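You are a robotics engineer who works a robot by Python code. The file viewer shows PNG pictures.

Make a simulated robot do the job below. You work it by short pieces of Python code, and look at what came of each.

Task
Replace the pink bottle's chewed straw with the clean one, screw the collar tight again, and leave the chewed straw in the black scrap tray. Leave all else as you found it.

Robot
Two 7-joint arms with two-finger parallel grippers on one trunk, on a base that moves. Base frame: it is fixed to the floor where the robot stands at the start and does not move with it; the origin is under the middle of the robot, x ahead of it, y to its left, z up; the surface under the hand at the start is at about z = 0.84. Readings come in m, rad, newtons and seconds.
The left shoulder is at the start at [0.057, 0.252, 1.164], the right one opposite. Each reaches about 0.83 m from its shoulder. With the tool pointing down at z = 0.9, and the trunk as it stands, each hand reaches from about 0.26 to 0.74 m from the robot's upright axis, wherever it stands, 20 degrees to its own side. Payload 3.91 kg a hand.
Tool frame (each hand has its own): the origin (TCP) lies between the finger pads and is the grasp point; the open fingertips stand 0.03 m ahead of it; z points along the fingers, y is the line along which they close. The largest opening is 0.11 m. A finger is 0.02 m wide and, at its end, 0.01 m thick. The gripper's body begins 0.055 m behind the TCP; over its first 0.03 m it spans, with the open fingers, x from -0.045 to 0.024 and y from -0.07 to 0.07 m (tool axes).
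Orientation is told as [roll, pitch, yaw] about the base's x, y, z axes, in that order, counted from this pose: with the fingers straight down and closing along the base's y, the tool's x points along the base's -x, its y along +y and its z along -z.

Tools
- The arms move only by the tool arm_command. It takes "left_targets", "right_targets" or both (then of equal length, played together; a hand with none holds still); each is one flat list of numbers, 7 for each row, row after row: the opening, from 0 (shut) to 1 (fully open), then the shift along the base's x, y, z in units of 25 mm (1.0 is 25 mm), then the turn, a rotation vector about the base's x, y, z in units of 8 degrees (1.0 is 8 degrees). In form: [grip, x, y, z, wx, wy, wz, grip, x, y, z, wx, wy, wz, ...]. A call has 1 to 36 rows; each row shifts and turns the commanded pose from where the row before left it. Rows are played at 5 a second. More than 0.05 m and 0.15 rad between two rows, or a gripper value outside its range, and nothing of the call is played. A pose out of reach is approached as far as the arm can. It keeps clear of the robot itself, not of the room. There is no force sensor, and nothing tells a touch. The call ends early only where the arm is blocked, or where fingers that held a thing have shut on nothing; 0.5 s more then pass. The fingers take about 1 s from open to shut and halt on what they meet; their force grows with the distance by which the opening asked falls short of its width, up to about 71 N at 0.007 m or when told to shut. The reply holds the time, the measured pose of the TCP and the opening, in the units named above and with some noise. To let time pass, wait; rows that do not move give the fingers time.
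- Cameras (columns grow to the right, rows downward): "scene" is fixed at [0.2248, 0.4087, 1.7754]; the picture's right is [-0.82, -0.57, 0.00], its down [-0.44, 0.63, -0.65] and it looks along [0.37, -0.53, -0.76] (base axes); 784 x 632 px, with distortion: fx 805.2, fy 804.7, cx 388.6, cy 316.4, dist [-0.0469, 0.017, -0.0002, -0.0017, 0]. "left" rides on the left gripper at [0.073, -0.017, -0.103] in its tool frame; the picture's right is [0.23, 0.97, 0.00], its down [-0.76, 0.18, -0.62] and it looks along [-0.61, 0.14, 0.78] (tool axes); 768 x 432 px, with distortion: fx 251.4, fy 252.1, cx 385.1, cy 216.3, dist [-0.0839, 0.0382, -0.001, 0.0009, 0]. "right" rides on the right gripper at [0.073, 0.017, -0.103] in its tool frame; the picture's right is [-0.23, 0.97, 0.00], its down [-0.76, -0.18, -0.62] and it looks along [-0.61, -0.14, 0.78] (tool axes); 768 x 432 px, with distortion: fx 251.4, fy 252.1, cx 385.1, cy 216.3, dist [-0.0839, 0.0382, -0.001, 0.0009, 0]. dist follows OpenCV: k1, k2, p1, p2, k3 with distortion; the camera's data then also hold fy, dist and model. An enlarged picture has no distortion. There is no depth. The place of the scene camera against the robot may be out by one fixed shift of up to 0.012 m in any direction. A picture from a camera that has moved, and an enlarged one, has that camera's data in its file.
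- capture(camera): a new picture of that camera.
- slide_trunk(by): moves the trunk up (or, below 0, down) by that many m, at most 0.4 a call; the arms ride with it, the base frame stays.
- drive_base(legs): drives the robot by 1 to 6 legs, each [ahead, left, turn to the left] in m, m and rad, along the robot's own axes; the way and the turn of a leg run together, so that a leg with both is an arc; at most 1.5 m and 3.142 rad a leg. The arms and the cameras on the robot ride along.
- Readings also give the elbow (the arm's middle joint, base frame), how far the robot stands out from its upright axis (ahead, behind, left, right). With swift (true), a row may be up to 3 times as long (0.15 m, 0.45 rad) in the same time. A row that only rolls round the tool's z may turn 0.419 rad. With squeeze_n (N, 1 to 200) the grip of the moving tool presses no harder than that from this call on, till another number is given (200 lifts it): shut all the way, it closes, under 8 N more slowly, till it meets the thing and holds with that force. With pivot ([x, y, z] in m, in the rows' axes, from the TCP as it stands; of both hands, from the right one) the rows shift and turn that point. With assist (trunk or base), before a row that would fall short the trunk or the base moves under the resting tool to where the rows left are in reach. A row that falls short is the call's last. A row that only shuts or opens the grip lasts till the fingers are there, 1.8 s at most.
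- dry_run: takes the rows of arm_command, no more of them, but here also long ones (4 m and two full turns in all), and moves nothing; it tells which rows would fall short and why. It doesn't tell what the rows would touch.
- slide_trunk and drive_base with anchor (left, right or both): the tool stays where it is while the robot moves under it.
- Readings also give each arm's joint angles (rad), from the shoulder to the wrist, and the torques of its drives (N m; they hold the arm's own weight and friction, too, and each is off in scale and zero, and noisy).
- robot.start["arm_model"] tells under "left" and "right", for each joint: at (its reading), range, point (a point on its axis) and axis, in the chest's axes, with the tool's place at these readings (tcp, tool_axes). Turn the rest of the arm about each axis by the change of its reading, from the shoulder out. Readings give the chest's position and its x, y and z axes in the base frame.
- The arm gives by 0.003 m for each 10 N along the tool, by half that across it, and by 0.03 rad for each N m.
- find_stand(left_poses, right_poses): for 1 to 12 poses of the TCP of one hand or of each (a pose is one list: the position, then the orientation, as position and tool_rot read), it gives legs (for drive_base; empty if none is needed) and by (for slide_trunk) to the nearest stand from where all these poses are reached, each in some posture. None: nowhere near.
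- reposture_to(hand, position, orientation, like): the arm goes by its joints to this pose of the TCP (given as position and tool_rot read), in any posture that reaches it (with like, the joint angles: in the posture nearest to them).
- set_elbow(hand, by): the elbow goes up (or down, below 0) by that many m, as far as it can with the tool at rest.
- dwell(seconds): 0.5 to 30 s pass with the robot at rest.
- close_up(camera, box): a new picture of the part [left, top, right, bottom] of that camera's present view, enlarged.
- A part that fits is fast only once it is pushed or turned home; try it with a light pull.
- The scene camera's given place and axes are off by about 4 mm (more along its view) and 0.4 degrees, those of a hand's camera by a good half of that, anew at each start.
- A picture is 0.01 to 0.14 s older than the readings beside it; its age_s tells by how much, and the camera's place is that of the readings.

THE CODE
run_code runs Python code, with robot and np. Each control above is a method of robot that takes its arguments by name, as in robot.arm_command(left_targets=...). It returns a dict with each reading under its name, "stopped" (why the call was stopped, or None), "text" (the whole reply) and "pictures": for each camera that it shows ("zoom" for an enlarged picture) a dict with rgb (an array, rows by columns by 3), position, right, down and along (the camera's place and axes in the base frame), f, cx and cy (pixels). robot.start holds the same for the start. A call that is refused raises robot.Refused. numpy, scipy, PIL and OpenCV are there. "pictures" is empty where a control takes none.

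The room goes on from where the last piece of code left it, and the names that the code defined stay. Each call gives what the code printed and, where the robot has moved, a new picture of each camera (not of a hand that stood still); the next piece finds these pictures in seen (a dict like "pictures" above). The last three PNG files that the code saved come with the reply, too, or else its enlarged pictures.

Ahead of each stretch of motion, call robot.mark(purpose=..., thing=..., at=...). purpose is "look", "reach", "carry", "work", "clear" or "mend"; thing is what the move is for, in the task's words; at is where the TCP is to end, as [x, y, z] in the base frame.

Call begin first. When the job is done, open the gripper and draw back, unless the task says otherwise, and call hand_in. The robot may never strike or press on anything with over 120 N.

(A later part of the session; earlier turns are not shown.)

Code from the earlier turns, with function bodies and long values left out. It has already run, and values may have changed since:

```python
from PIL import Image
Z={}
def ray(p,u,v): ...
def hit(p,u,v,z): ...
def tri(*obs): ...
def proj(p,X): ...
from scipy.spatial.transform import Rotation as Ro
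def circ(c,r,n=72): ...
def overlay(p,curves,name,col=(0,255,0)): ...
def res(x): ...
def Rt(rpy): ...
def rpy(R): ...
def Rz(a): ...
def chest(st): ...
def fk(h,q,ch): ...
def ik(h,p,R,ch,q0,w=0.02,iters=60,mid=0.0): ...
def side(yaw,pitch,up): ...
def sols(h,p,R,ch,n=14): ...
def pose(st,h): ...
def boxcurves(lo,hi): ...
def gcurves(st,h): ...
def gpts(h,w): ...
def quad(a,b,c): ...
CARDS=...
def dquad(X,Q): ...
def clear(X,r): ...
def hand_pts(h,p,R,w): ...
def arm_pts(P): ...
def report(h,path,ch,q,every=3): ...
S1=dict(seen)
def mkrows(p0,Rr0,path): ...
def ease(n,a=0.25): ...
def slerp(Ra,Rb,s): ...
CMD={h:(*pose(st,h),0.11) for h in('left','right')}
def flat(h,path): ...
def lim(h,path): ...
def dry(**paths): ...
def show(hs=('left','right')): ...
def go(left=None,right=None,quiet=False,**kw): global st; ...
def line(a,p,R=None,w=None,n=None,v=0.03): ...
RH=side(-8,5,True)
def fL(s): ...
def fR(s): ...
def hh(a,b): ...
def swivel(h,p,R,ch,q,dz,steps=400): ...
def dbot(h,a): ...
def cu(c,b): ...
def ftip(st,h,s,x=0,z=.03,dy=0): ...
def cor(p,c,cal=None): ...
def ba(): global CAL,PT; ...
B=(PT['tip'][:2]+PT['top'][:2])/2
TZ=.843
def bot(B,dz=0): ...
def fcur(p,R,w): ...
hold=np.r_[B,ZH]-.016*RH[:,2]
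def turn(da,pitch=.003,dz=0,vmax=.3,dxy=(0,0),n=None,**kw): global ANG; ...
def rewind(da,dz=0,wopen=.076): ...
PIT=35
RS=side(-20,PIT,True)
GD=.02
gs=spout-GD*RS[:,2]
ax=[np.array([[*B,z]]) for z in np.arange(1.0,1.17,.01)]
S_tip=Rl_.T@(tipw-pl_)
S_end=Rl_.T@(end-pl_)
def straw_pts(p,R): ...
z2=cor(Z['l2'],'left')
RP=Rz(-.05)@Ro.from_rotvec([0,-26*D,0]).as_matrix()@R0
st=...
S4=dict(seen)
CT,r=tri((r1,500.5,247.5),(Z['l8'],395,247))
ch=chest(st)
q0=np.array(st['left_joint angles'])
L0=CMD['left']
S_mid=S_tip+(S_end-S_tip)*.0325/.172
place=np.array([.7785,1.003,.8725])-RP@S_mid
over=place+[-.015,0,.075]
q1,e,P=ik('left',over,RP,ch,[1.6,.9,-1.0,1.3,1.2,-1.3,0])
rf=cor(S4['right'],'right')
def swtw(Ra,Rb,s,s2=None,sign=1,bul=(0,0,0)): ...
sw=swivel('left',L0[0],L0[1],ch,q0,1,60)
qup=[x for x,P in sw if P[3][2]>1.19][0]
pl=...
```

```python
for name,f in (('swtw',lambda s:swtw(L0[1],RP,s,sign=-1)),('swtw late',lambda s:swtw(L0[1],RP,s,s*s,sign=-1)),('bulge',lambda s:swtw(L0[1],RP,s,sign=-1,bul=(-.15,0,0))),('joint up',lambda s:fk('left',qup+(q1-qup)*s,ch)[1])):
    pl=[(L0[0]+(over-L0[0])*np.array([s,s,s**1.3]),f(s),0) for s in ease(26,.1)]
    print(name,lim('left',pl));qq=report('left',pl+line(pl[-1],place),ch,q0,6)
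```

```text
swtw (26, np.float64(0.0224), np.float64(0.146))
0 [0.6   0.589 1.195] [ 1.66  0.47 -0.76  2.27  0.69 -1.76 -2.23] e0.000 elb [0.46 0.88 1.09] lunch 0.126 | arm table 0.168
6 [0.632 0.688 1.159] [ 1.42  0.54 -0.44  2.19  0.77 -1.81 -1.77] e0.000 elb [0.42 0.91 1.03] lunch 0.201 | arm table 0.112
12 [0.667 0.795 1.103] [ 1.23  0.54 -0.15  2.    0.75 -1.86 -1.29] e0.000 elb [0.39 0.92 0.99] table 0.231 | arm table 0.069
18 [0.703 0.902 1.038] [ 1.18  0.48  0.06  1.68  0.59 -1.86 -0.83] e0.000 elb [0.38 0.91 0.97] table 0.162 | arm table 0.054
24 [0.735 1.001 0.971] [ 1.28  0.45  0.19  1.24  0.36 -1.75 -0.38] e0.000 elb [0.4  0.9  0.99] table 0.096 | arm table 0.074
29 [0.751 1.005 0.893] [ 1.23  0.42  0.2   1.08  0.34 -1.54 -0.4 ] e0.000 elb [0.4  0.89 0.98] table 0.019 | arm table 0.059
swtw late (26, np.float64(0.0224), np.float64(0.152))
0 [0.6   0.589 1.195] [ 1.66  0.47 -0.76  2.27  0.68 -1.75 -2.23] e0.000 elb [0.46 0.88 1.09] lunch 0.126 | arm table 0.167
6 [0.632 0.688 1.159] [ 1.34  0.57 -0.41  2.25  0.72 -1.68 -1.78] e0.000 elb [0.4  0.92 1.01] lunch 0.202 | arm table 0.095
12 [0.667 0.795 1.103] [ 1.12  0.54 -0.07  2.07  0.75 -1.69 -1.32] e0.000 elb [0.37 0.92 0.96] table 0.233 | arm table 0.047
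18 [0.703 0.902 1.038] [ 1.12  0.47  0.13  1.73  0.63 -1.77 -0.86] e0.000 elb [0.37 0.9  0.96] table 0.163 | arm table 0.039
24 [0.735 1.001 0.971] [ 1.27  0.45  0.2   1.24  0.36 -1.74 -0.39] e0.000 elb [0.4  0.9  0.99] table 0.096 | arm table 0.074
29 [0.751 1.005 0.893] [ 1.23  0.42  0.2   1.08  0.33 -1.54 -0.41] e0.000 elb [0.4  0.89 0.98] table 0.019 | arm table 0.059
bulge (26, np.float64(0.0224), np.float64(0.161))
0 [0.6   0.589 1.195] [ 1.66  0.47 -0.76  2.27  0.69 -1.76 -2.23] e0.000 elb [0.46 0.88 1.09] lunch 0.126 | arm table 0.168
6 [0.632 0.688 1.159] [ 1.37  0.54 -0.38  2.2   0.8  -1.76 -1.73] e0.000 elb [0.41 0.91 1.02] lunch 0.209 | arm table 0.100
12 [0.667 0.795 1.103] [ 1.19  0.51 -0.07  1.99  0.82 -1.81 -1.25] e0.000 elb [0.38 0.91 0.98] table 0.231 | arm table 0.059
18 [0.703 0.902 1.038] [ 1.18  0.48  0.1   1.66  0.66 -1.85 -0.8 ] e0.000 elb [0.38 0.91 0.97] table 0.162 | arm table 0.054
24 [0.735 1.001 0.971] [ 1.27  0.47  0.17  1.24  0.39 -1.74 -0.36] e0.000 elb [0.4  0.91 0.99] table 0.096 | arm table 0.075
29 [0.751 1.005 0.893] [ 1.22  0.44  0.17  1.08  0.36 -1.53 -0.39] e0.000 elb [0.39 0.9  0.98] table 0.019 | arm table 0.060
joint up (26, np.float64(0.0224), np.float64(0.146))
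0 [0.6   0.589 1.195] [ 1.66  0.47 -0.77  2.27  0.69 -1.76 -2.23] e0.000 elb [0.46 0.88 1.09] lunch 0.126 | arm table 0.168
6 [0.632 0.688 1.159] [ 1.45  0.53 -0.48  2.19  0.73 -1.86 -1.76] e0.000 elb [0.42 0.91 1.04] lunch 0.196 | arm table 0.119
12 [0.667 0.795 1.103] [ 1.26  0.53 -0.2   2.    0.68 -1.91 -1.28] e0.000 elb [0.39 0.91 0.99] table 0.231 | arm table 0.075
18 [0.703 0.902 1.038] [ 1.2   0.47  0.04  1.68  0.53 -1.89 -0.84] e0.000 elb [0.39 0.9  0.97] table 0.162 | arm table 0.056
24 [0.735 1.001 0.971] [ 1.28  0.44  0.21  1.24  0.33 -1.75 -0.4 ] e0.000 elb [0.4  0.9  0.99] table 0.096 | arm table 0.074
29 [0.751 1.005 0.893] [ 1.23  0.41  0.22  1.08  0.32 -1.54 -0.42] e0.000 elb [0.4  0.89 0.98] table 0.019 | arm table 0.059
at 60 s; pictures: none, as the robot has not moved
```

```python
robot.mark(purpose='carry',thing='chewed straw to the black scrap tray',at=place.tolist())
st=robot.set_elbow(hand='left',by=0.10);show(['left'])
ch=chest(st);q0=np.array(st['left_joint angles'])
dR=L0[1]@fk('left',q0,ch)[1].T
pl=[(L0[0]+(over-L0[0])*np.array([s,s,s**1.3]),slerp(dR,np.eye(3),s)@fk('left',q0+(q1-q0)*s,ch)[1] if s<1-1e-9 else RP,0) for s in ease(27,.1)]
print(lim('left',pl));qq=report('left',pl+line(pl[-1],place),ch,q0,6)
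E=np.array([p+R@S_end for p,R,w in pl]);print(E[::3])
t=dry(left=pl);print(t)
if t.startswith('every') and fk('left',qq,ch)[2][3][2]>1.03 and E[E[:,1]<.9,2].min()>.95:
    go(left=pl)
    z=cor(robot.capture(camera='left')['pictures']['left'],'left')
    rim=np.array([[.718,.963,.872],[.938,.950,.872],[.942,1.038,.872],[.723,1.048,.872],[.718,.963,.872]])
    z=cor(cu('left',[180,10,580,235]),'left');Z['l10']=z
    overlay(z,[rim,np.array([place+RP@S_tip,place+RP@S_end])],'a.png')
```

```text
t 61.4 stopped None
left [0.5986 0.586  1.1947] dev mm [-0.2  0.8 -0.4] devrot [-0.001  0.    -0.001] w 0.0147 
   q [2.019, 0.665, -1.171, 2.264, 0.843, -1.487, -1.967] tq [14.95, 0.56, 6.53, -0.43, -0.49, 0.21, 0.23] elb [0.4382, 0.9356, 1.1857]
(27, np.float64(0.0216), np.float64(0.141))
0 [0.6   0.588 1.195] [ 2.02  0.67 -1.16  2.27  0.85 -1.5  -1.95] e0.000 elb [0.44 0.94 1.18] lunch 0.126 | arm lunch 0.254
6 [0.631 0.683 1.161] [ 1.85  0.85 -1.01  2.19  0.97 -1.51 -1.47] e0.000 elb [0.4  0.98 1.15] lunch 0.191 | arm table 0.228
12 [0.665 0.786 1.108] [ 1.66  0.99 -0.88  2.02  1.07 -1.47 -0.96] e0.000 elb [0.36 1.02 1.12] table 0.235 | arm table 0.199
18 [0.699 0.89  1.046] [ 1.51  1.05 -0.8   1.73  1.13 -1.41 -0.46] e0.000 elb [0.33 1.03 1.1 ] table 0.170 | arm table 0.179
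24 [0.732 0.992 0.977] [ 1.45  0.98 -0.74  1.3   1.14 -1.37 -0.  ] e0.000 elb [0.35 1.01 1.08] table 0.103 | arm table 0.161
30 [0.751 1.005 0.893] [ 1.38  0.88 -0.76  1.09  1.1  -1.2  -0.01] e0.000 elb [0.36 0.99 1.05] table 0.019 | arm table 0.133
[[0.6332 0.5734 1.0279]
 [0.6283 0.5831 1.0191]
 [0.6377 0.5951 1.0147]
 [0.6655 0.6147 1.0155]
 [0.7091 0.6491 1.0164]
 [0.7627 0.7028 1.012 ]
 [0.8177 0.777  0.9979]
 [0.865  0.869  0.9722]
 [0.8962 0.9701 0.9358]]
every row is in reach
t 67.1 stopped None
left [0.736  1.0034 0.9668] dev mm [-0.2 -1.2 -1.6] devrot [ 0.002 -0.     0.001] w 0.0147 
   q [1.461, 0.956, -0.744, 1.236, 1.127, -1.356, 0.058] tq [17.38, 7.06, 5.91, 4.29, 0.19, 0.29, 0.31] elb [0.3482, 1.0131, 1.0768]
right [0.6629 0.2842 1.1881] dev mm [ 0.9 -0.2 -0.5] devrot [-0.001  0.002 -0.   ] w 0.0614 
   q [2.576, 0.52, -1.887, 1.279, -1.089, 1.707, 0.452] tq [17.7, -1.11, 5.54, -3.2, -0.02, -0.02, -0.02] elb [0.4178, 0.1066, 1.3202]
at 67 s; pictures: scene, left, a.png
```

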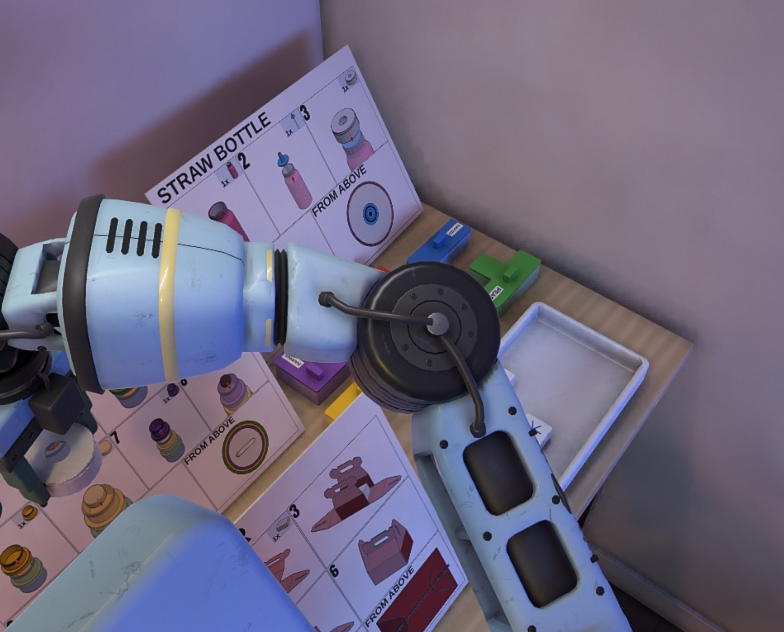

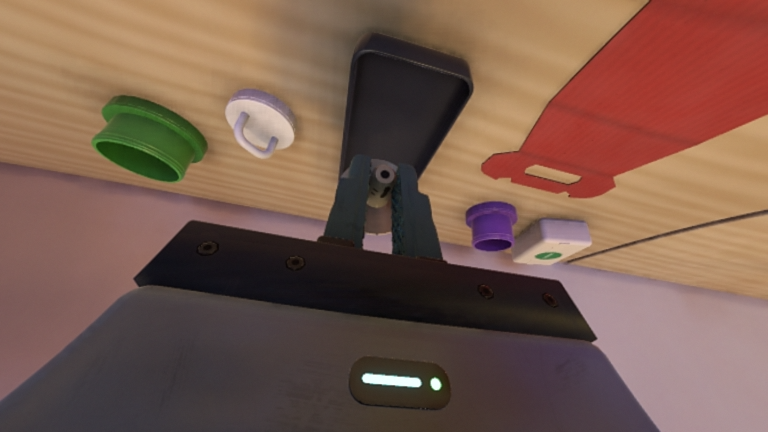

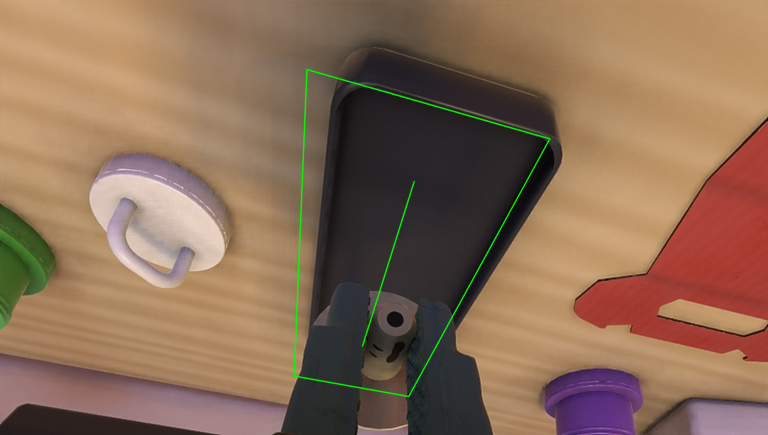

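```python
cn,r=tri((z2,507,112),(Z['l9'],186,384),(Z['l10'],332,73));print(cn,r)
cl,r=tri((z2,621,143),(Z['l10'],570,143));print(cl,r)
zr_=(cn[2]+cl[2])/2
a,b,c_,d=[hit(Z['l10'],u,v,zr_) for u,v in((332,73),(570,143),(311,325),(456,331))];print(a,b,c_,d)
m0=(a+b)/2;dirv=(c_-a)/np.linalg.norm(c_-a)+(d-b)/np.linalg.norm(d-b);dirv/=np.linalg.norm(dirv);print(m0,dirv)
disc=m0+dirv*.058;disc[2]=.8715;print(disc)
if abs(disc[1]-1.01)<.008 and abs(disc[0]-.78)<.008:
    place=disc-RP@S_mid
    go(left=line(CMD['left'],place,n=6))
    robot.mark(purpose='clear',thing='chewed straw',at=(place+[-.02,0,.08]).tolist())
    go(left=[(place,RP,.036)])
    z=cu('left',[230,70,530,239])
```

```text
[0.7196 0.9697 0.869 ] [0.0021238000519988205, 0.0027430643264332233, 0.0011398996001787656]
[0.726  1.0575 0.8675] [8.318787566266143e-05, 8.318787566268746e-05]
[0.7197 0.9708 0.8682] [0.7254 1.0572 0.8682] [0.8721 0.9627 0.8682] [0.8519 1.0505 0.8682]
[0.7226 1.014  0.8682] [ 0.9986 -0.053   0.    ]
[0.7805 1.0109 0.8715]
t 68.8 stopped None
left [0.7523 1.0114 0.892 ] dev mm [-0.9 -1.1 -0.4] devrot [ 0.004 -0.001 -0.   ] w 0.0147 
   q [1.389, 0.869, -0.754, 1.054, 1.096, -1.199, -0.044] tq [18.2, 7.78, 5.18, 4.48, 0.28, 0.44, 0.24] elb [0.3613, 0.9902, 1.0492]
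right [0.6629 0.2841 1.1882] dev mm [ 0.9 -0.3 -0.4] devrot [-0.001  0.002 -0.   ] w 0.0614 
   q [2.576, 0.52, -1.887, 1.279, -1.089, 1.707, 0.452] tq [17.61, -1.21, 5.67, -3.23, -0.01, 0.0, -0.05] elb [0.4178, 0.1066, 1.3202]
t 69.3 stopped None
left [0.7524 1.0115 0.8919] dev mm [-0.8 -1.  -0.5] devrot [ 0.004 -0.001 -0.   ] w 0.0355 
   q [1.389, 0.867, -0.754, 1.054, 1.096, -1.199, -0.044] tq [17.73, 7.66, 5.29, 4.36, 0.32, 0.29, 0.28] elb [0.3613, 0.9902, 1.0492]
right [0.6629 0.2842 1.1881] dev mm [ 0.9 -0.2 -0.5] devrot [-0.001  0.002 -0.   ] w 0.0614 
   q [2.576, 0.52, -1.887, 1.279, -1.089, 1.707, 0.452] tq [17.67, -1.16, 5.63, -3.3, -0.01, 0.0, -0.03] elb [0.4178, 0.1066, 1.3202]
at 69 s; pictures: scene, left, 125_zoom.png
```

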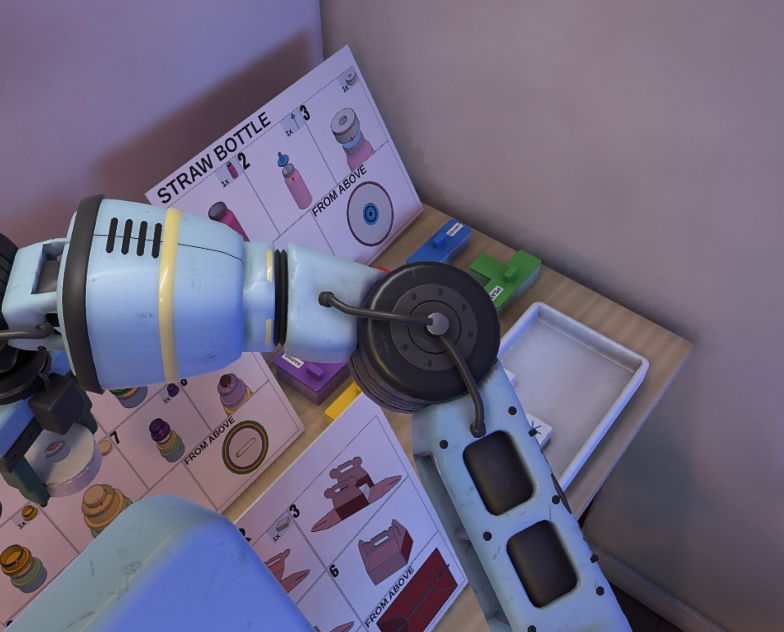

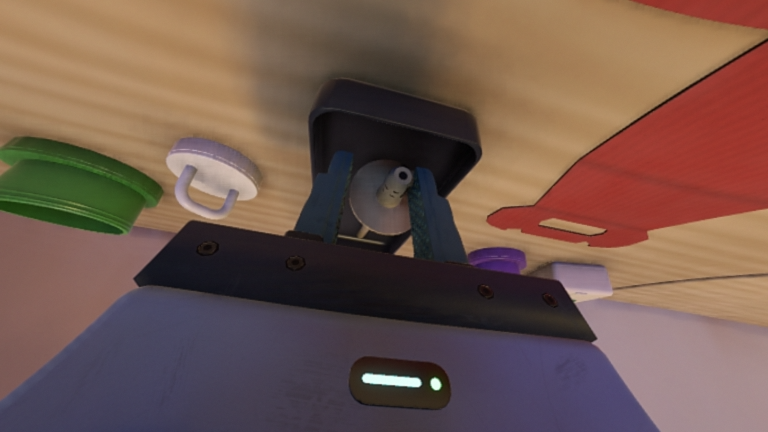

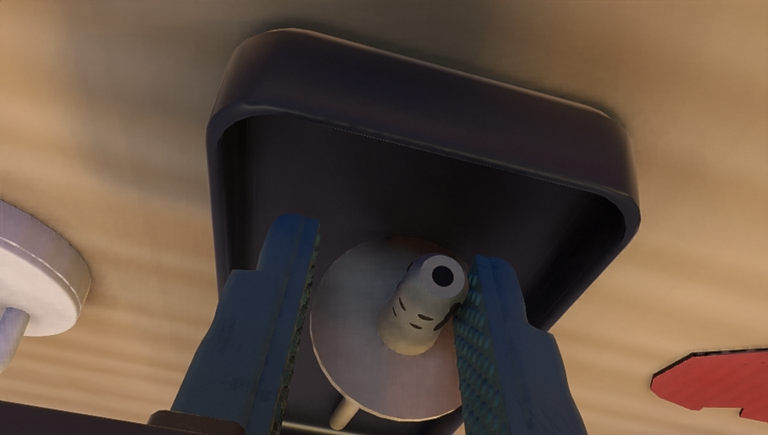

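```python
RC=side(-28,PIT,True)
CS=np.array([.759,.467,1.0103]);gc=CS-GD*RC[:,2];prec=gc-.055*RC[:,2]
ch=chest(st);q0=np.array(st['left_joint angles']);L0=CMD['left']
up=place+[-.025,0,.075]
p_up=[(place+(up-place)*s,RP,.036) for s in (.12,.38,.7,1)]
qa=report('left',p_up,ch,q0,9)
qb,e,P=ik('left',prec,RC,ch,[1.9,.4,-1.4,1.7,.5,-1.2,-2.0]);print(qb,P[3])
dR=RP@fk('left',qa,ch)[1].T
ss=ease(25,.1)
pl=[(up+(prec-up)*np.array([1-(1-s)**2,s,1-(1-s)**3])+np.array([-.02,0,.015])*np.sin(np.pi*s),slerp(dR,np.eye(3),s)@fk('left',qa+(qb-qa)*s,ch)[1] if s<1-1e-9 else RC,.036+.014*s) for s in ss]
print(lim('left',p_up+pl));qq=report('left',pl+line(pl[-1],gc),ch,qa,3)
def dstand(a):
    X,r=hand_pts('left',*a);return min((np.hypot(np.maximum(0,np.linalg.norm(X[:,:2]-c,axis=1)-.028),np.maximum(0,X[:,2]-z))-r).min() for c,z in (([.759,.467],1.025),([.828,.464],.992)))
m=np.array([dstand(a) for a in pl]);print(m.round(3));m2=min(min(clear(*hand_pts('left',*a)).values()) for a in pl);m3=min(hh(a,CMD['right']) for a in pl);print(m2,m3)
t=dry(left=p_up+pl);print(t)
if t.startswith('every') and m.min()>.005 and m2>.035 and m3>.04 and lim('left',p_up+pl)[2]<.15 and fk('left',qq,ch)[2][3][2]>1.03:
    robot.mark(purpose='reach',thing='clean straw',at=gc.tolist())
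    go(left=p_up+pl)
    z=cor(cu('left',[260,50,540,208]),'left');Z['l11']=z
    overlay(z,[circ([*CS[:2],.9928],.0255),CT[None]],'a.png')
```

```text
0 [0.75  1.012 0.901] [ 1.39  0.88 -0.75  1.08  1.1  -1.22 -0.03] e0.000 elb [0.36 1.   1.05] table 0.027 | arm table 0.136
3 [0.728 1.012 0.967] [ 1.44  0.98 -0.72  1.25  1.14 -1.36  0.04] e0.000 elb [0.34 1.02 1.08] table 0.093 | arm table 0.158
[ 1.8591  0.4235 -1.4127  1.7924  0.6978 -1.0998 -2.1286] [0.4728 0.8605 1.1264]
(29, np.float64(0.0263), np.float64(0.158))
0 [0.727 1.008 0.97 ] [ 1.43  0.99 -0.72  1.27  1.14 -1.36  0.03] e0.000 elb [0.34 1.02 1.08] table 0.095 | arm table 0.159
3 [0.715 0.948 1.001] [ 1.45  1.02 -0.76  1.51  1.12 -1.4  -0.14] e0.000 elb [0.34 1.02 1.08] table 0.122 | arm table 0.165
6 [0.703 0.88  1.029] [ 1.5   1.01 -0.81  1.72  1.09 -1.43 -0.38] e0.000 elb [0.34 1.02 1.09] table 0.145 | arm table 0.171
9 [0.695 0.811 1.048] [ 1.56  0.95 -0.88  1.86  1.03 -1.44 -0.64] e0.000 elb [0.36 1.01 1.09] table 0.162 | arm table 0.174
12 [0.69  0.743 1.059] [ 1.63  0.86 -0.98  1.94  0.95 -1.43 -0.93] e0.000 elb [0.39 0.99 1.1 ] table 0.172 | arm table 0.177
15 [0.69  0.674 1.063] [ 1.69  0.76 -1.09  1.97  0.87 -1.39 -1.24] e0.000 elb [0.41 0.96 1.1 ] table 0.175 | arm table 0.182
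18 [0.693 0.606 1.062] [ 1.76  0.64 -1.21  1.94  0.79 -1.31 -1.57] e0.000 elb [0.44 0.93 1.11] lunch 0.118 | arm table 0.189
21 [0.7   0.537 1.057] [ 1.82  0.51 -1.34  1.86  0.72 -1.19 -1.91] e0.000 elb [0.46 0.89 1.12] lunch 0.065 | arm lunch 0.153
24 [0.705 0.496 1.053] [ 1.86  0.42 -1.42  1.79  0.7  -1.1  -2.12] e0.000 elb [0.47 0.86 1.13] lunch 0.051 | arm lunch 0.123
27 [0.745 0.475 1.022] [ 1.83  0.32 -1.45  1.58  0.67 -0.98 -2.18] e0.000 elb [0.48 0.83 1.11] tower 0.033 | arm lunch 0.099
[0.442 0.425 0.4   0.378 0.359 0.342 0.328 0.317 0.307 0.297 0.281 0.258 0.231 0.205 0.179 0.154 0.13  0.106 0.085 0.065 0.047 0.034 0.025 0.022
 0.022]
0.051418106608702996 0.1632808094505462
every row is in reach
at 69 s; pictures: scene
```

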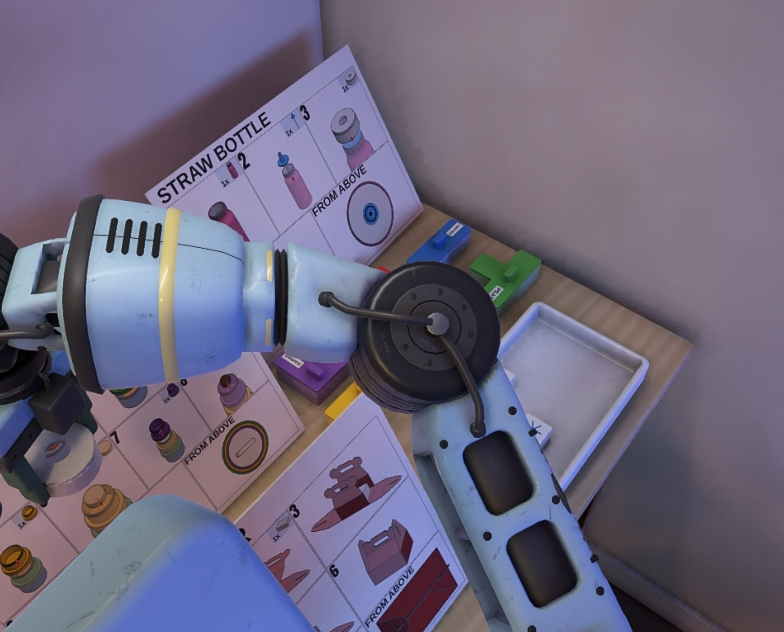

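```python
pl=[(up+(prec-up)*np.array([1-(1-s)**2,s,1-(1-s)**3])+np.array([-.02,0,.015])*np.sin(np.pi*s),slerp(dR,np.eye(3),s)@fk('left',qa+(qb-qa)*s,ch)[1] if s<1-1e-9 else RC,.036+.014*s) for s in ease(28,.1)]
print(lim('left',p_up+pl))
robot.mark(purpose='reach',thing='clean straw',at=gc.tolist())
go(left=p_up+pl)
z=cor(cu('left',[260,50,540,208]),'left');Z['l11']=z
overlay(z,[circ([*CS[:2],.9928],.0255),CT[None]],'a.png')
```

```text
(32, np.float64(0.0253), np.float64(0.142))
t 76.2 stopped None
left [0.7054 0.496  1.0516] dev mm [ 0.6  0.2 -1.7] devrot [0.004 0.005 0.005] w 0.0479 
   q [1.868, 0.419, -1.428, 1.785, 0.703, -1.096, -2.119] tq [18.95, 1.04, 8.21, 2.03, -0.44, 0.25, 0.27] elb [0.4733, 0.8585, 1.1291]
right [0.6629 0.2841 1.1881] dev mm [ 0.9 -0.3 -0.5] devrot [-0.001  0.002 -0.   ] w 0.0614 
   q [2.571, 0.52, -1.888, 1.279, -1.091, 1.703, 0.452] tq [17.59, -0.65, 5.79, -3.21, 0.01, 0.0, -0.04] elb [0.4174, 0.1042, 1.3245]
at 76 s; pictures: scene, left, a.png
```

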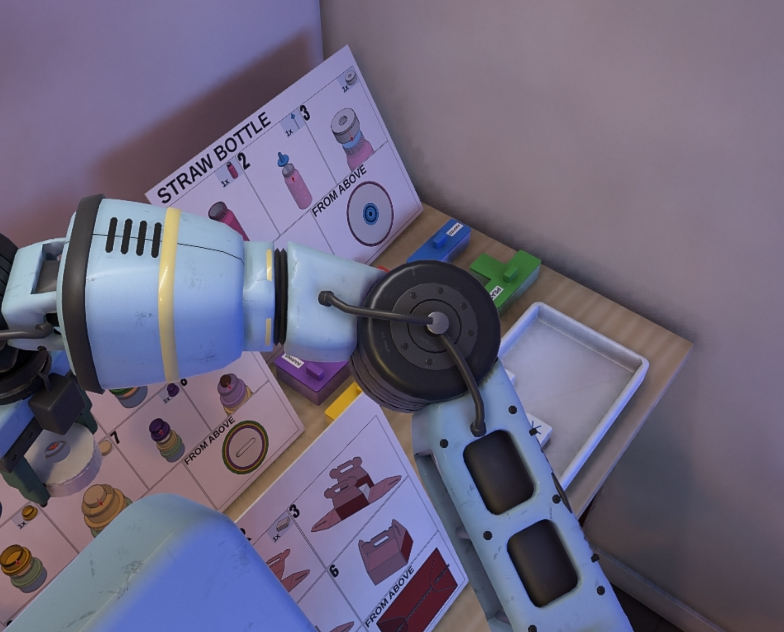

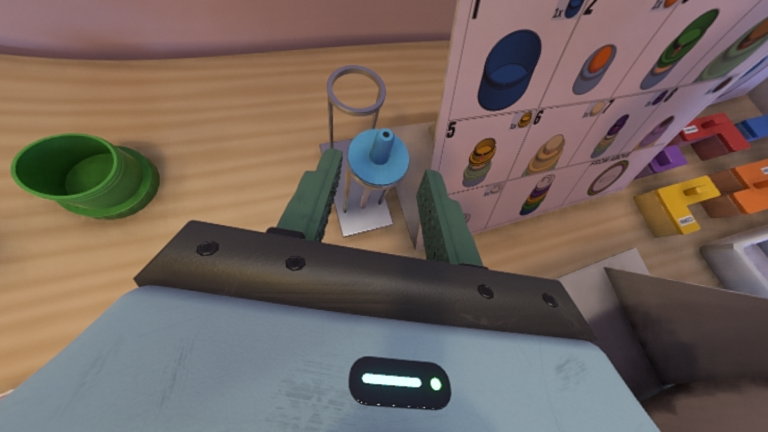

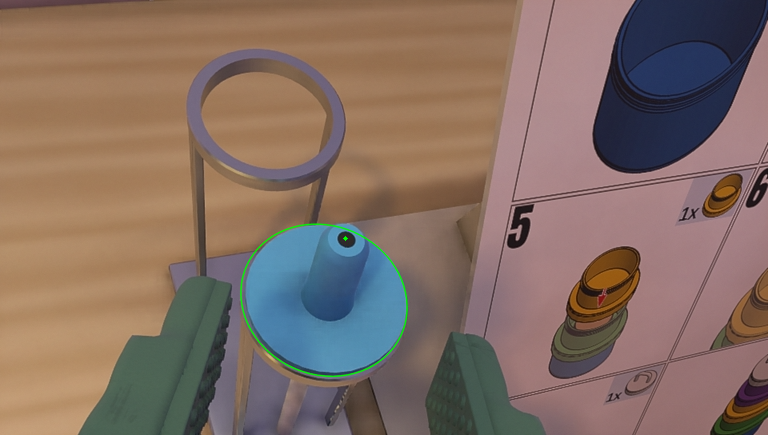

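```python
gc2=gc+[0,0,.001]
pa=line(CMD['left'],gc2,w=.04,n=5)
go(left=pa+[pa[-1],(gc2,RC,0)])
Z['lgrip1']=cor(cu('left',[290,120,470,221]),'left');G1=pose(st,'left');Image.fromarray(Z['lgrip1']['rgb']).save('a.png')
pl=line(CMD['left'],gc2+[0,0,.175]);m3=min(hh(a,CMD['right']) for a in pl);print(m3)
if .012<st['left_gripper_width']<.017 and m3>.04:
    robot.mark(purpose='carry',thing='clean straw',at=(gc2+[0,0,.175]).tolist())
    go(left=pl)
    Z['lgrip2']=cor(cu('left',[290,120,470,221]),'left');Image.fromarray(Z['lgrip2']['rgb']).save('b.png')
```

```text
t 79.6 stopped None
left [0.7444 0.4742 1.0206] dev mm [-0.1 -0.5 -2.2] devrot [ 0.003  0.008 -0.004] w 0.0148 
   q [1.829, 0.321, -1.454, 1.573, 0.688, -0.976, -2.183] tq [20.2, 0.12, 8.25, 1.91, -0.28, 0.37, 0.23] elb [0.4822, 0.8282, 1.1148]
right [0.6629 0.2842 1.1881] dev mm [ 0.9 -0.2 -0.5] devrot [-0.001  0.002 -0.   ] w 0.0614 
   q [2.571, 0.52, -1.888, 1.279, -1.091, 1.703, 0.452] tq [17.78, -0.92, 5.61, -3.21, -0.02, 0.02, -0.04] elb [0.4174, 0.1042, 1.3245]
0.07161766307869546
t 81.6 stopped None
left [0.7443 0.4734 1.197 ] dev mm [-0.2 -1.3 -0.8] devrot [ 0.003  0.008 -0.008] w 0.0148 
   q [2.108, 0.271, -1.302, 1.473, 1.019, -1.164, -2.367] tq [20.73, 0.97, 7.45, 0.67, -0.34, 0.44, 0.26] elb [0.4843, 0.8111, 1.2108]
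right [0.6629 0.2842 1.188 ] dev mm [ 0.9 -0.2 -0.6] devrot [-0.001  0.002 -0.   ] w 0.0614 
   q [2.571, 0.52, -1.888, 1.279, -1.091, 1.703, 0.452] tq [17.86, -1.02, 5.52, -3.05, 0.01, 0.03, -0.04] elb [0.4174, 0.1042, 1.3245]
at 82 s; pictures: scene, left, a.png, b.png
```

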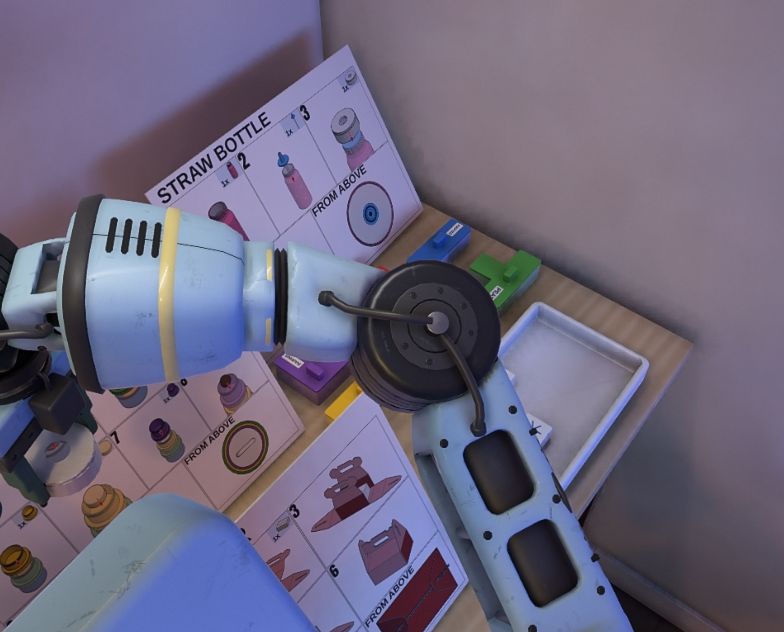

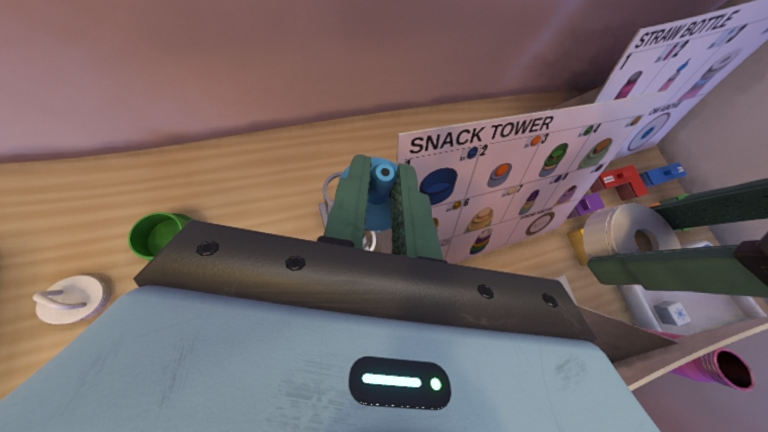

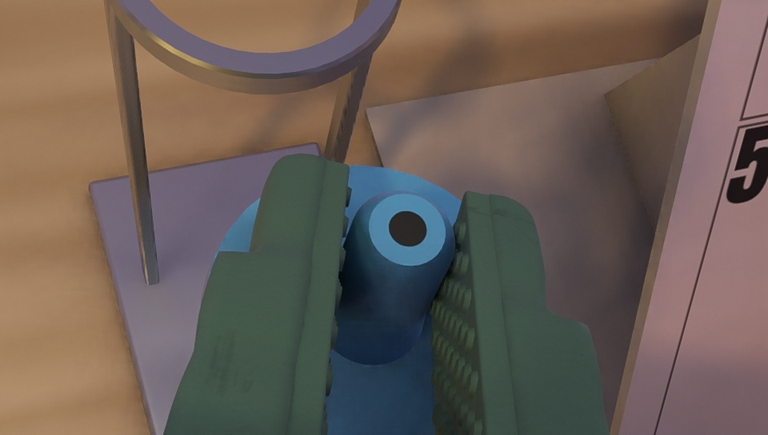

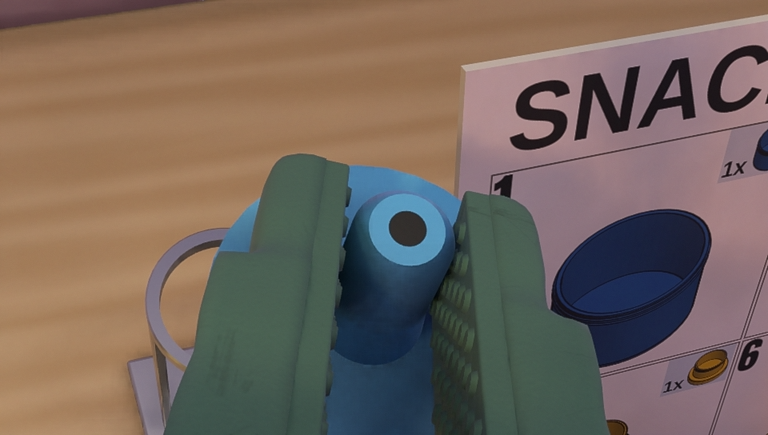

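```python
robot.mark(purpose='carry',thing='clean straw to the pink bottle',at=(gs+[0,0,.17]).tolist())
pl=line(CMD['left'],[.60,.575,1.195],RS,v=.04);report('left',pl,chest(st),st['left_joint angles'],3)
print(np.array([min(clear(*straw_pts(p,R)).values()) for p,R,w in pl]).round(3))
go(left=pl)
z=cu('left',[0,60,420,296]);Image.fromarray(z['rgb']).save('a.png')
if np.linalg.norm(pose(st,'left')[0]-CMD['left'][0])<.004 and st['left_gripper_width']>.012:
    st=robot.drive_base(legs=[[-0.215,-0.03,0],[-0.008,-0.395,0]])
    print(st['text'])
    for h in CMD: CMD[h]=(*pose(st,h),CMD[h][2])
```

```text
0 [0.734 0.482 1.198] [ 2.11  0.3  -1.3   1.54  1.   -1.19 -2.32] e0.000 elb [0.48 0.82 1.21] tower 0.129 | arm lunch 0.184
3 [0.641 0.546 1.196] [ 2.12  0.54 -1.27  2.01  0.98 -1.4  -2.05] e0.000 elb [0.46 0.9  1.21] lunch 0.105 | arm lunch 0.225
5 [0.6   0.575 1.195] [ 2.13  0.63 -1.25  2.18  1.01 -1.49 -1.95] e0.000 elb [0.44 0.92 1.22] lunch 0.123 | arm lunch 0.251
[0.07  0.103 0.136 0.133 0.127 0.127]
t 83.2 stopped None
left [0.6003 0.5734 1.1929] dev mm [ 0.3 -1.6 -2.1] devrot [-0.005  0.003  0.002] w 0.0148 
   q [2.147, 0.63, -1.258, 2.185, 1.011, -1.477, -1.943] tq [15.07, 0.25, 6.9, -0.61, -0.57, 0.1, 0.3] elb [0.437, 0.9266, 1.2167]
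right [0.6631 0.2841 1.1879] dev mm [ 1.1 -0.3 -0.7] devrot [-0.001  0.002 -0.   ] w 0.0614 
   q [2.576, 0.52, -1.887, 1.279, -1.091, 1.707, 0.452] tq [18.0, -1.22, 5.49, -3.31, -0.02, 0.06, -0.04] elb [0.416, 0.106, 1.3192]
t: 88.6
left_position: [0.3769, 0.1465, 1.1934]
left_tool_rot: [0.001, 0.958, 2.796]
left_gripper_width: 0.0148
left_joint angles: [2.149, 0.628, -1.258, 2.183, 1.012, -1.48, -1.946]
left_joint torques: [15.12, 0.71, 6.58, -0.52, -0.53, 0.32, 0.22]
left_elbow: [0.2165, 0.4963, 1.2157]
right_position: [0.4386, -0.144, 1.1886]
right_tool_rot: [-0.001, 0.003, -2.883]
right_gripper_width: 0.0614
right_joint angles: [2.576, 0.52, -1.887, 1.279, -1.091, 1.707, 0.452]
right_joint torques: [18.06, -1.23, 5.65, -3.38, -0.04, 0.09, -0.03]
right_elbow: [0.1924, -0.3222, 1.3236]
trunk travel left (down, up): [-0.425, 0.09]
robot x, y, heading: [-0.1189, 0.0674, -0.002]
stands out: [0.663, 0.28, 0.496, 0.469]
chest position: [-0.0831, 0.073, 1.1714]
chest axes: [[0.9125, -0.0019, -0.4091], [0.0018, 1.0, -0.0005], [0.4091, -0.0003, 0.9125]]
at 89 s; pictures: scene, right, left, a.png
```

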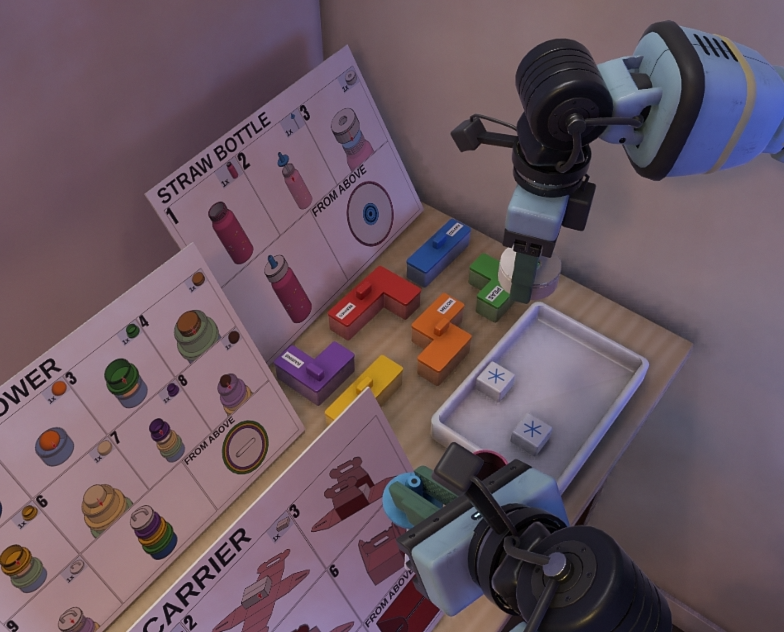

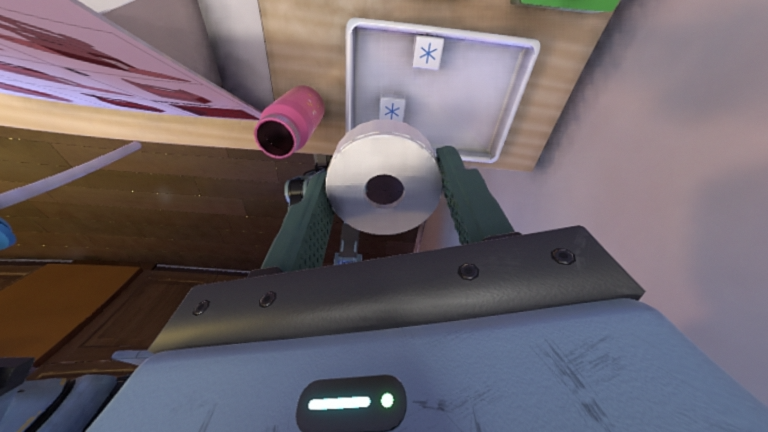

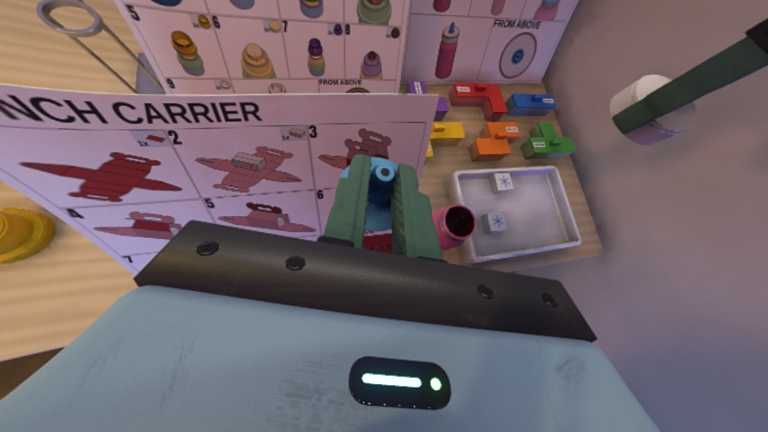

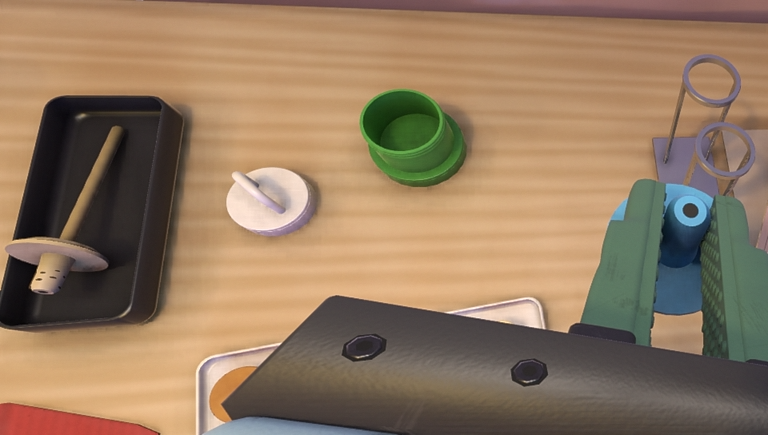

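```python
ch=chest(st)
top=gs+[-.0005,0,.168]
pl=line(CMD['left'],top,RS,v=.04);qq=report('left',pl+line(pl[-1],gs)+line((gs,RS,.078),hold,RH),ch,st['left_joint angles'],3)
t=dry(left=pl+line(pl[-1],gs));print(t)
if t.startswith('every'):
    go(left=pl)
    zr=cor(cu('right',[0,60,360,263]),'right');overlay(zr,[circ([*B,.993],.0255)]+ax,'b.png');Z['rin']=zr
    zs=cor(cu('scene',[420,330,620,530]),'scene');overlay(zs,[circ([*B,.993],.0255)]+ax,'c.png');Z['sin']=zs
```

```text
0 [0.377 0.136 1.193] [ 2.15  0.59 -1.27  2.17  1.   -1.49 -1.93] e0.000 elb [0.22 0.49 1.22] lunch 0.140 | arm lunch 0.259
3 [0.377 0.039 1.193] [ 2.19  0.29 -1.33  1.98  0.93 -1.54 -1.83] e0.000 elb [0.26 0.39 1.23] lunch 0.135 | arm lunch 0.234
6 [ 0.377 -0.004  1.185] [ 2.19  0.17 -1.36  1.89  0.89 -1.54 -1.8 ] e0.000 elb [0.26 0.35 1.23] lunch 0.136 | arm lunch 0.227
9 [ 0.378 -0.004  1.108] [ 2.07  0.18 -1.48  1.96  0.73 -1.5  -1.71] e0.000 elb [0.27 0.35 1.19] lunch 0.100 | arm lunch 0.201
12 [ 0.378 -0.004  1.031] [ 1.95  0.18 -1.61  1.97  0.56 -1.45 -1.63] e0.000 elb [0.27 0.36 1.15] lunch 0.067 | arm lunch 0.178
15 [ 0.378 -0.005  1.002] [ 1.89  0.15 -1.72  1.97  0.3  -1.51 -1.49] e0.000 elb [0.27 0.34 1.12] lunch 0.027 | arm lunch 0.166
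18 [ 0.377 -0.007  0.952] [ 1.75  0.03 -1.94  1.83 -0.17 -1.7  -1.26] e0.000 elb [0.26 0.31 1.07] lunch 0.008 | arm table 0.119
19 [ 0.377 -0.007  0.946] [ 1.73  0.02 -1.96  1.8  -0.22 -1.72 -1.24] e0.000 elb [0.25 0.3  1.07] lunch 0.007 | arm table 0.110
every row is in reach
t 90.2 stopped None
left [ 0.377  -0.0039  1.1936] dev mm [-0.3 -0.   1.1] devrot [0.001 0.002 0.004] w 0.0148 
   q [2.197, 0.164, -1.339, 1.876, 0.906, -1.555, -1.81] tq [16.25, 2.14, 7.22, -0.1, -0.63, 0.2, 0.28] elb [0.2615, 0.3479, 1.238]
right [ 0.4393 -0.1443  1.1891] dev mm [ 0.7 -0.3  0.5] devrot [0.001 0.    0.   ] w 0.0614 
   q [2.576, 0.52, -1.887, 1.279, -1.089, 1.707, 0.452] tq [17.56, -0.59, 5.8, -3.12, -0.05, 0.0, -0.05] elb [0.1924, -0.3222, 1.3236]
at 90 s; pictures: scene, left, b.png, c.png
```

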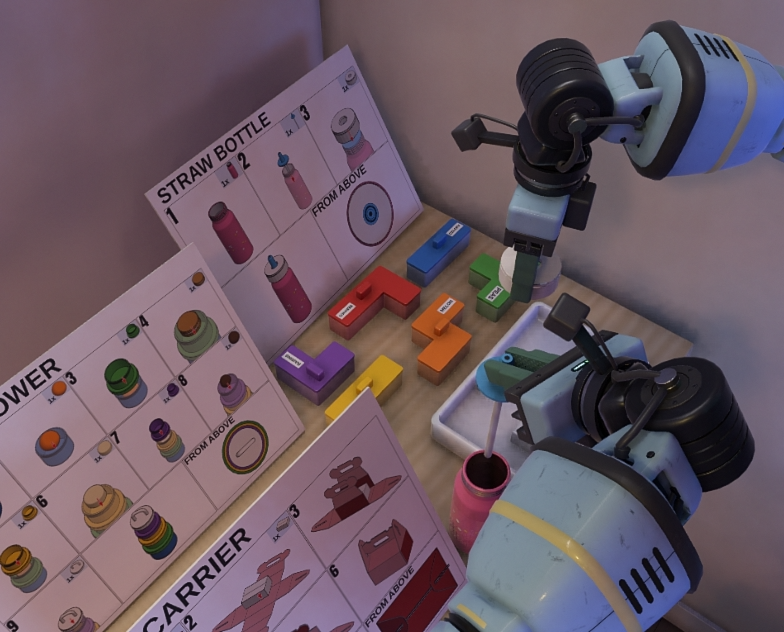

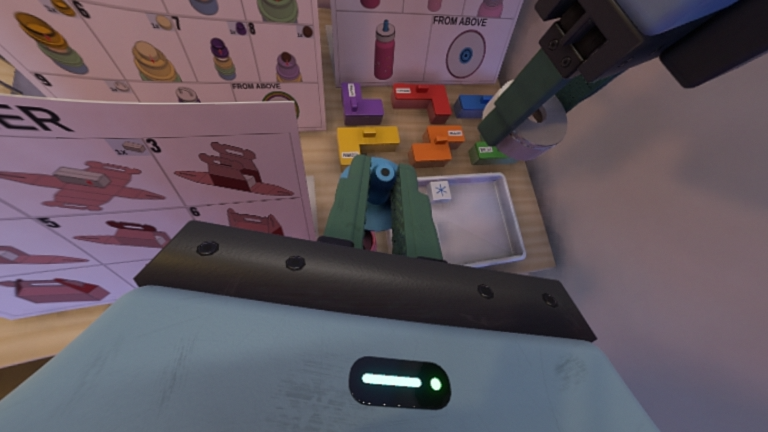

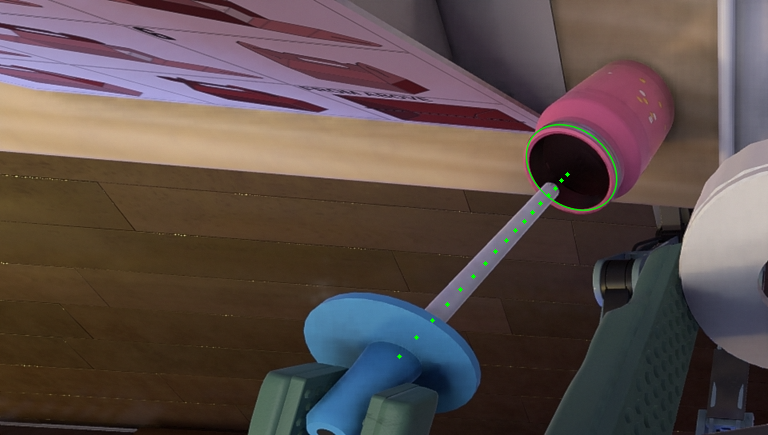

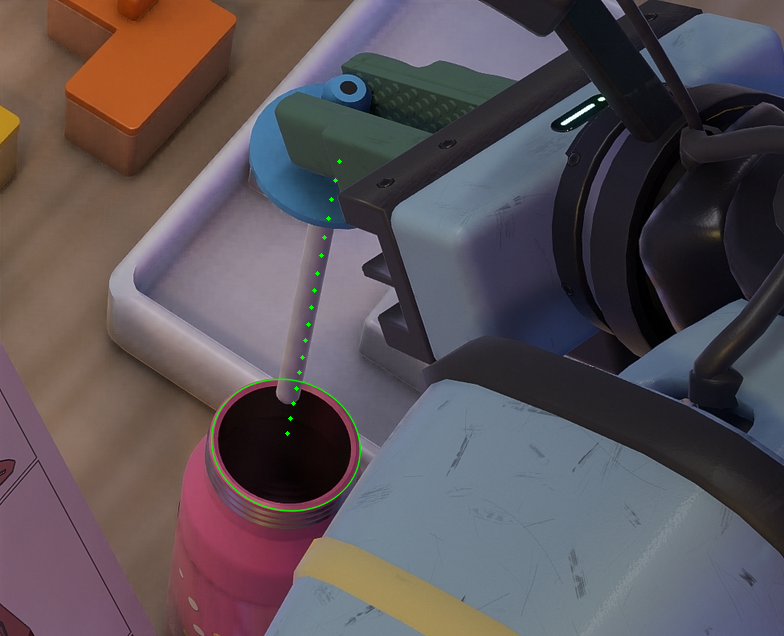

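```python
pl_,Rl_=pose(st,'left')
tp,r=tri((Z['rin'],325,434),(Z['sin'],348,87));en,r2_=tri((Z['rin'],551,188),(Z['sin'],288,395));print(tp,r,en,r2_,tp-pl_,en-pl_)
go(left=line(CMD['left'],gs+[-.0005,0,.0055],v=.03))
rimc=[circ([*B,.993],.0255),np.array([[*B,1.027]])]
zr=cor(cu('right',[215,95,345,168]),'right');overlay(zr,rimc,'b.png');Z['rin2']=zr
zs=cor(cu('scene',[420,430,560,560]),'scene');overlay(zs,rimc,'c.png');Z['sin2']=zs
zl=cor(cu('left',[290,140,470,241]),'left');overlay(zl,rimc,'a.png');Z['lin2']=zl
```

```text
[ 0.3944 -0.01    1.1944] [0.00031123521411870143, 0.0003112352141186466] [ 0.395  -0.0093  1.024 ] [0.00030871771980612277, 0.00030871771980610976] [ 0.0174 -0.0061  0.0008] [ 0.018  -0.0054 -0.1696]
t 92.2 stopped None
left [ 0.3755 -0.0044  1.0298] dev mm [-1.8 -0.5 -0.2] devrot [-0.001  0.     0.002] w 0.0148 
   q [1.941, 0.187, -1.599, 1.972, 0.552, -1.456, -1.632] tq [15.89, 0.89, 6.39, 1.69, -0.38, -0.05, 0.23] elb [0.2679, 0.3568, 1.1454]
right [ 0.4391 -0.1445  1.1893] dev mm [ 0.5 -0.5  0.7] devrot [ 0.001 -0.002  0.   ] w 0.0614 
   q [2.576, 0.52, -1.887, 1.279, -1.089, 1.707, 0.452] tq [17.37, -1.3, 5.68, -3.15, -0.01, -0.01, -0.02] elb [0.1903, -0.3194, 1.3228]
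at 92 s; pictures: scene, left, b.png, c.png, a.png
```

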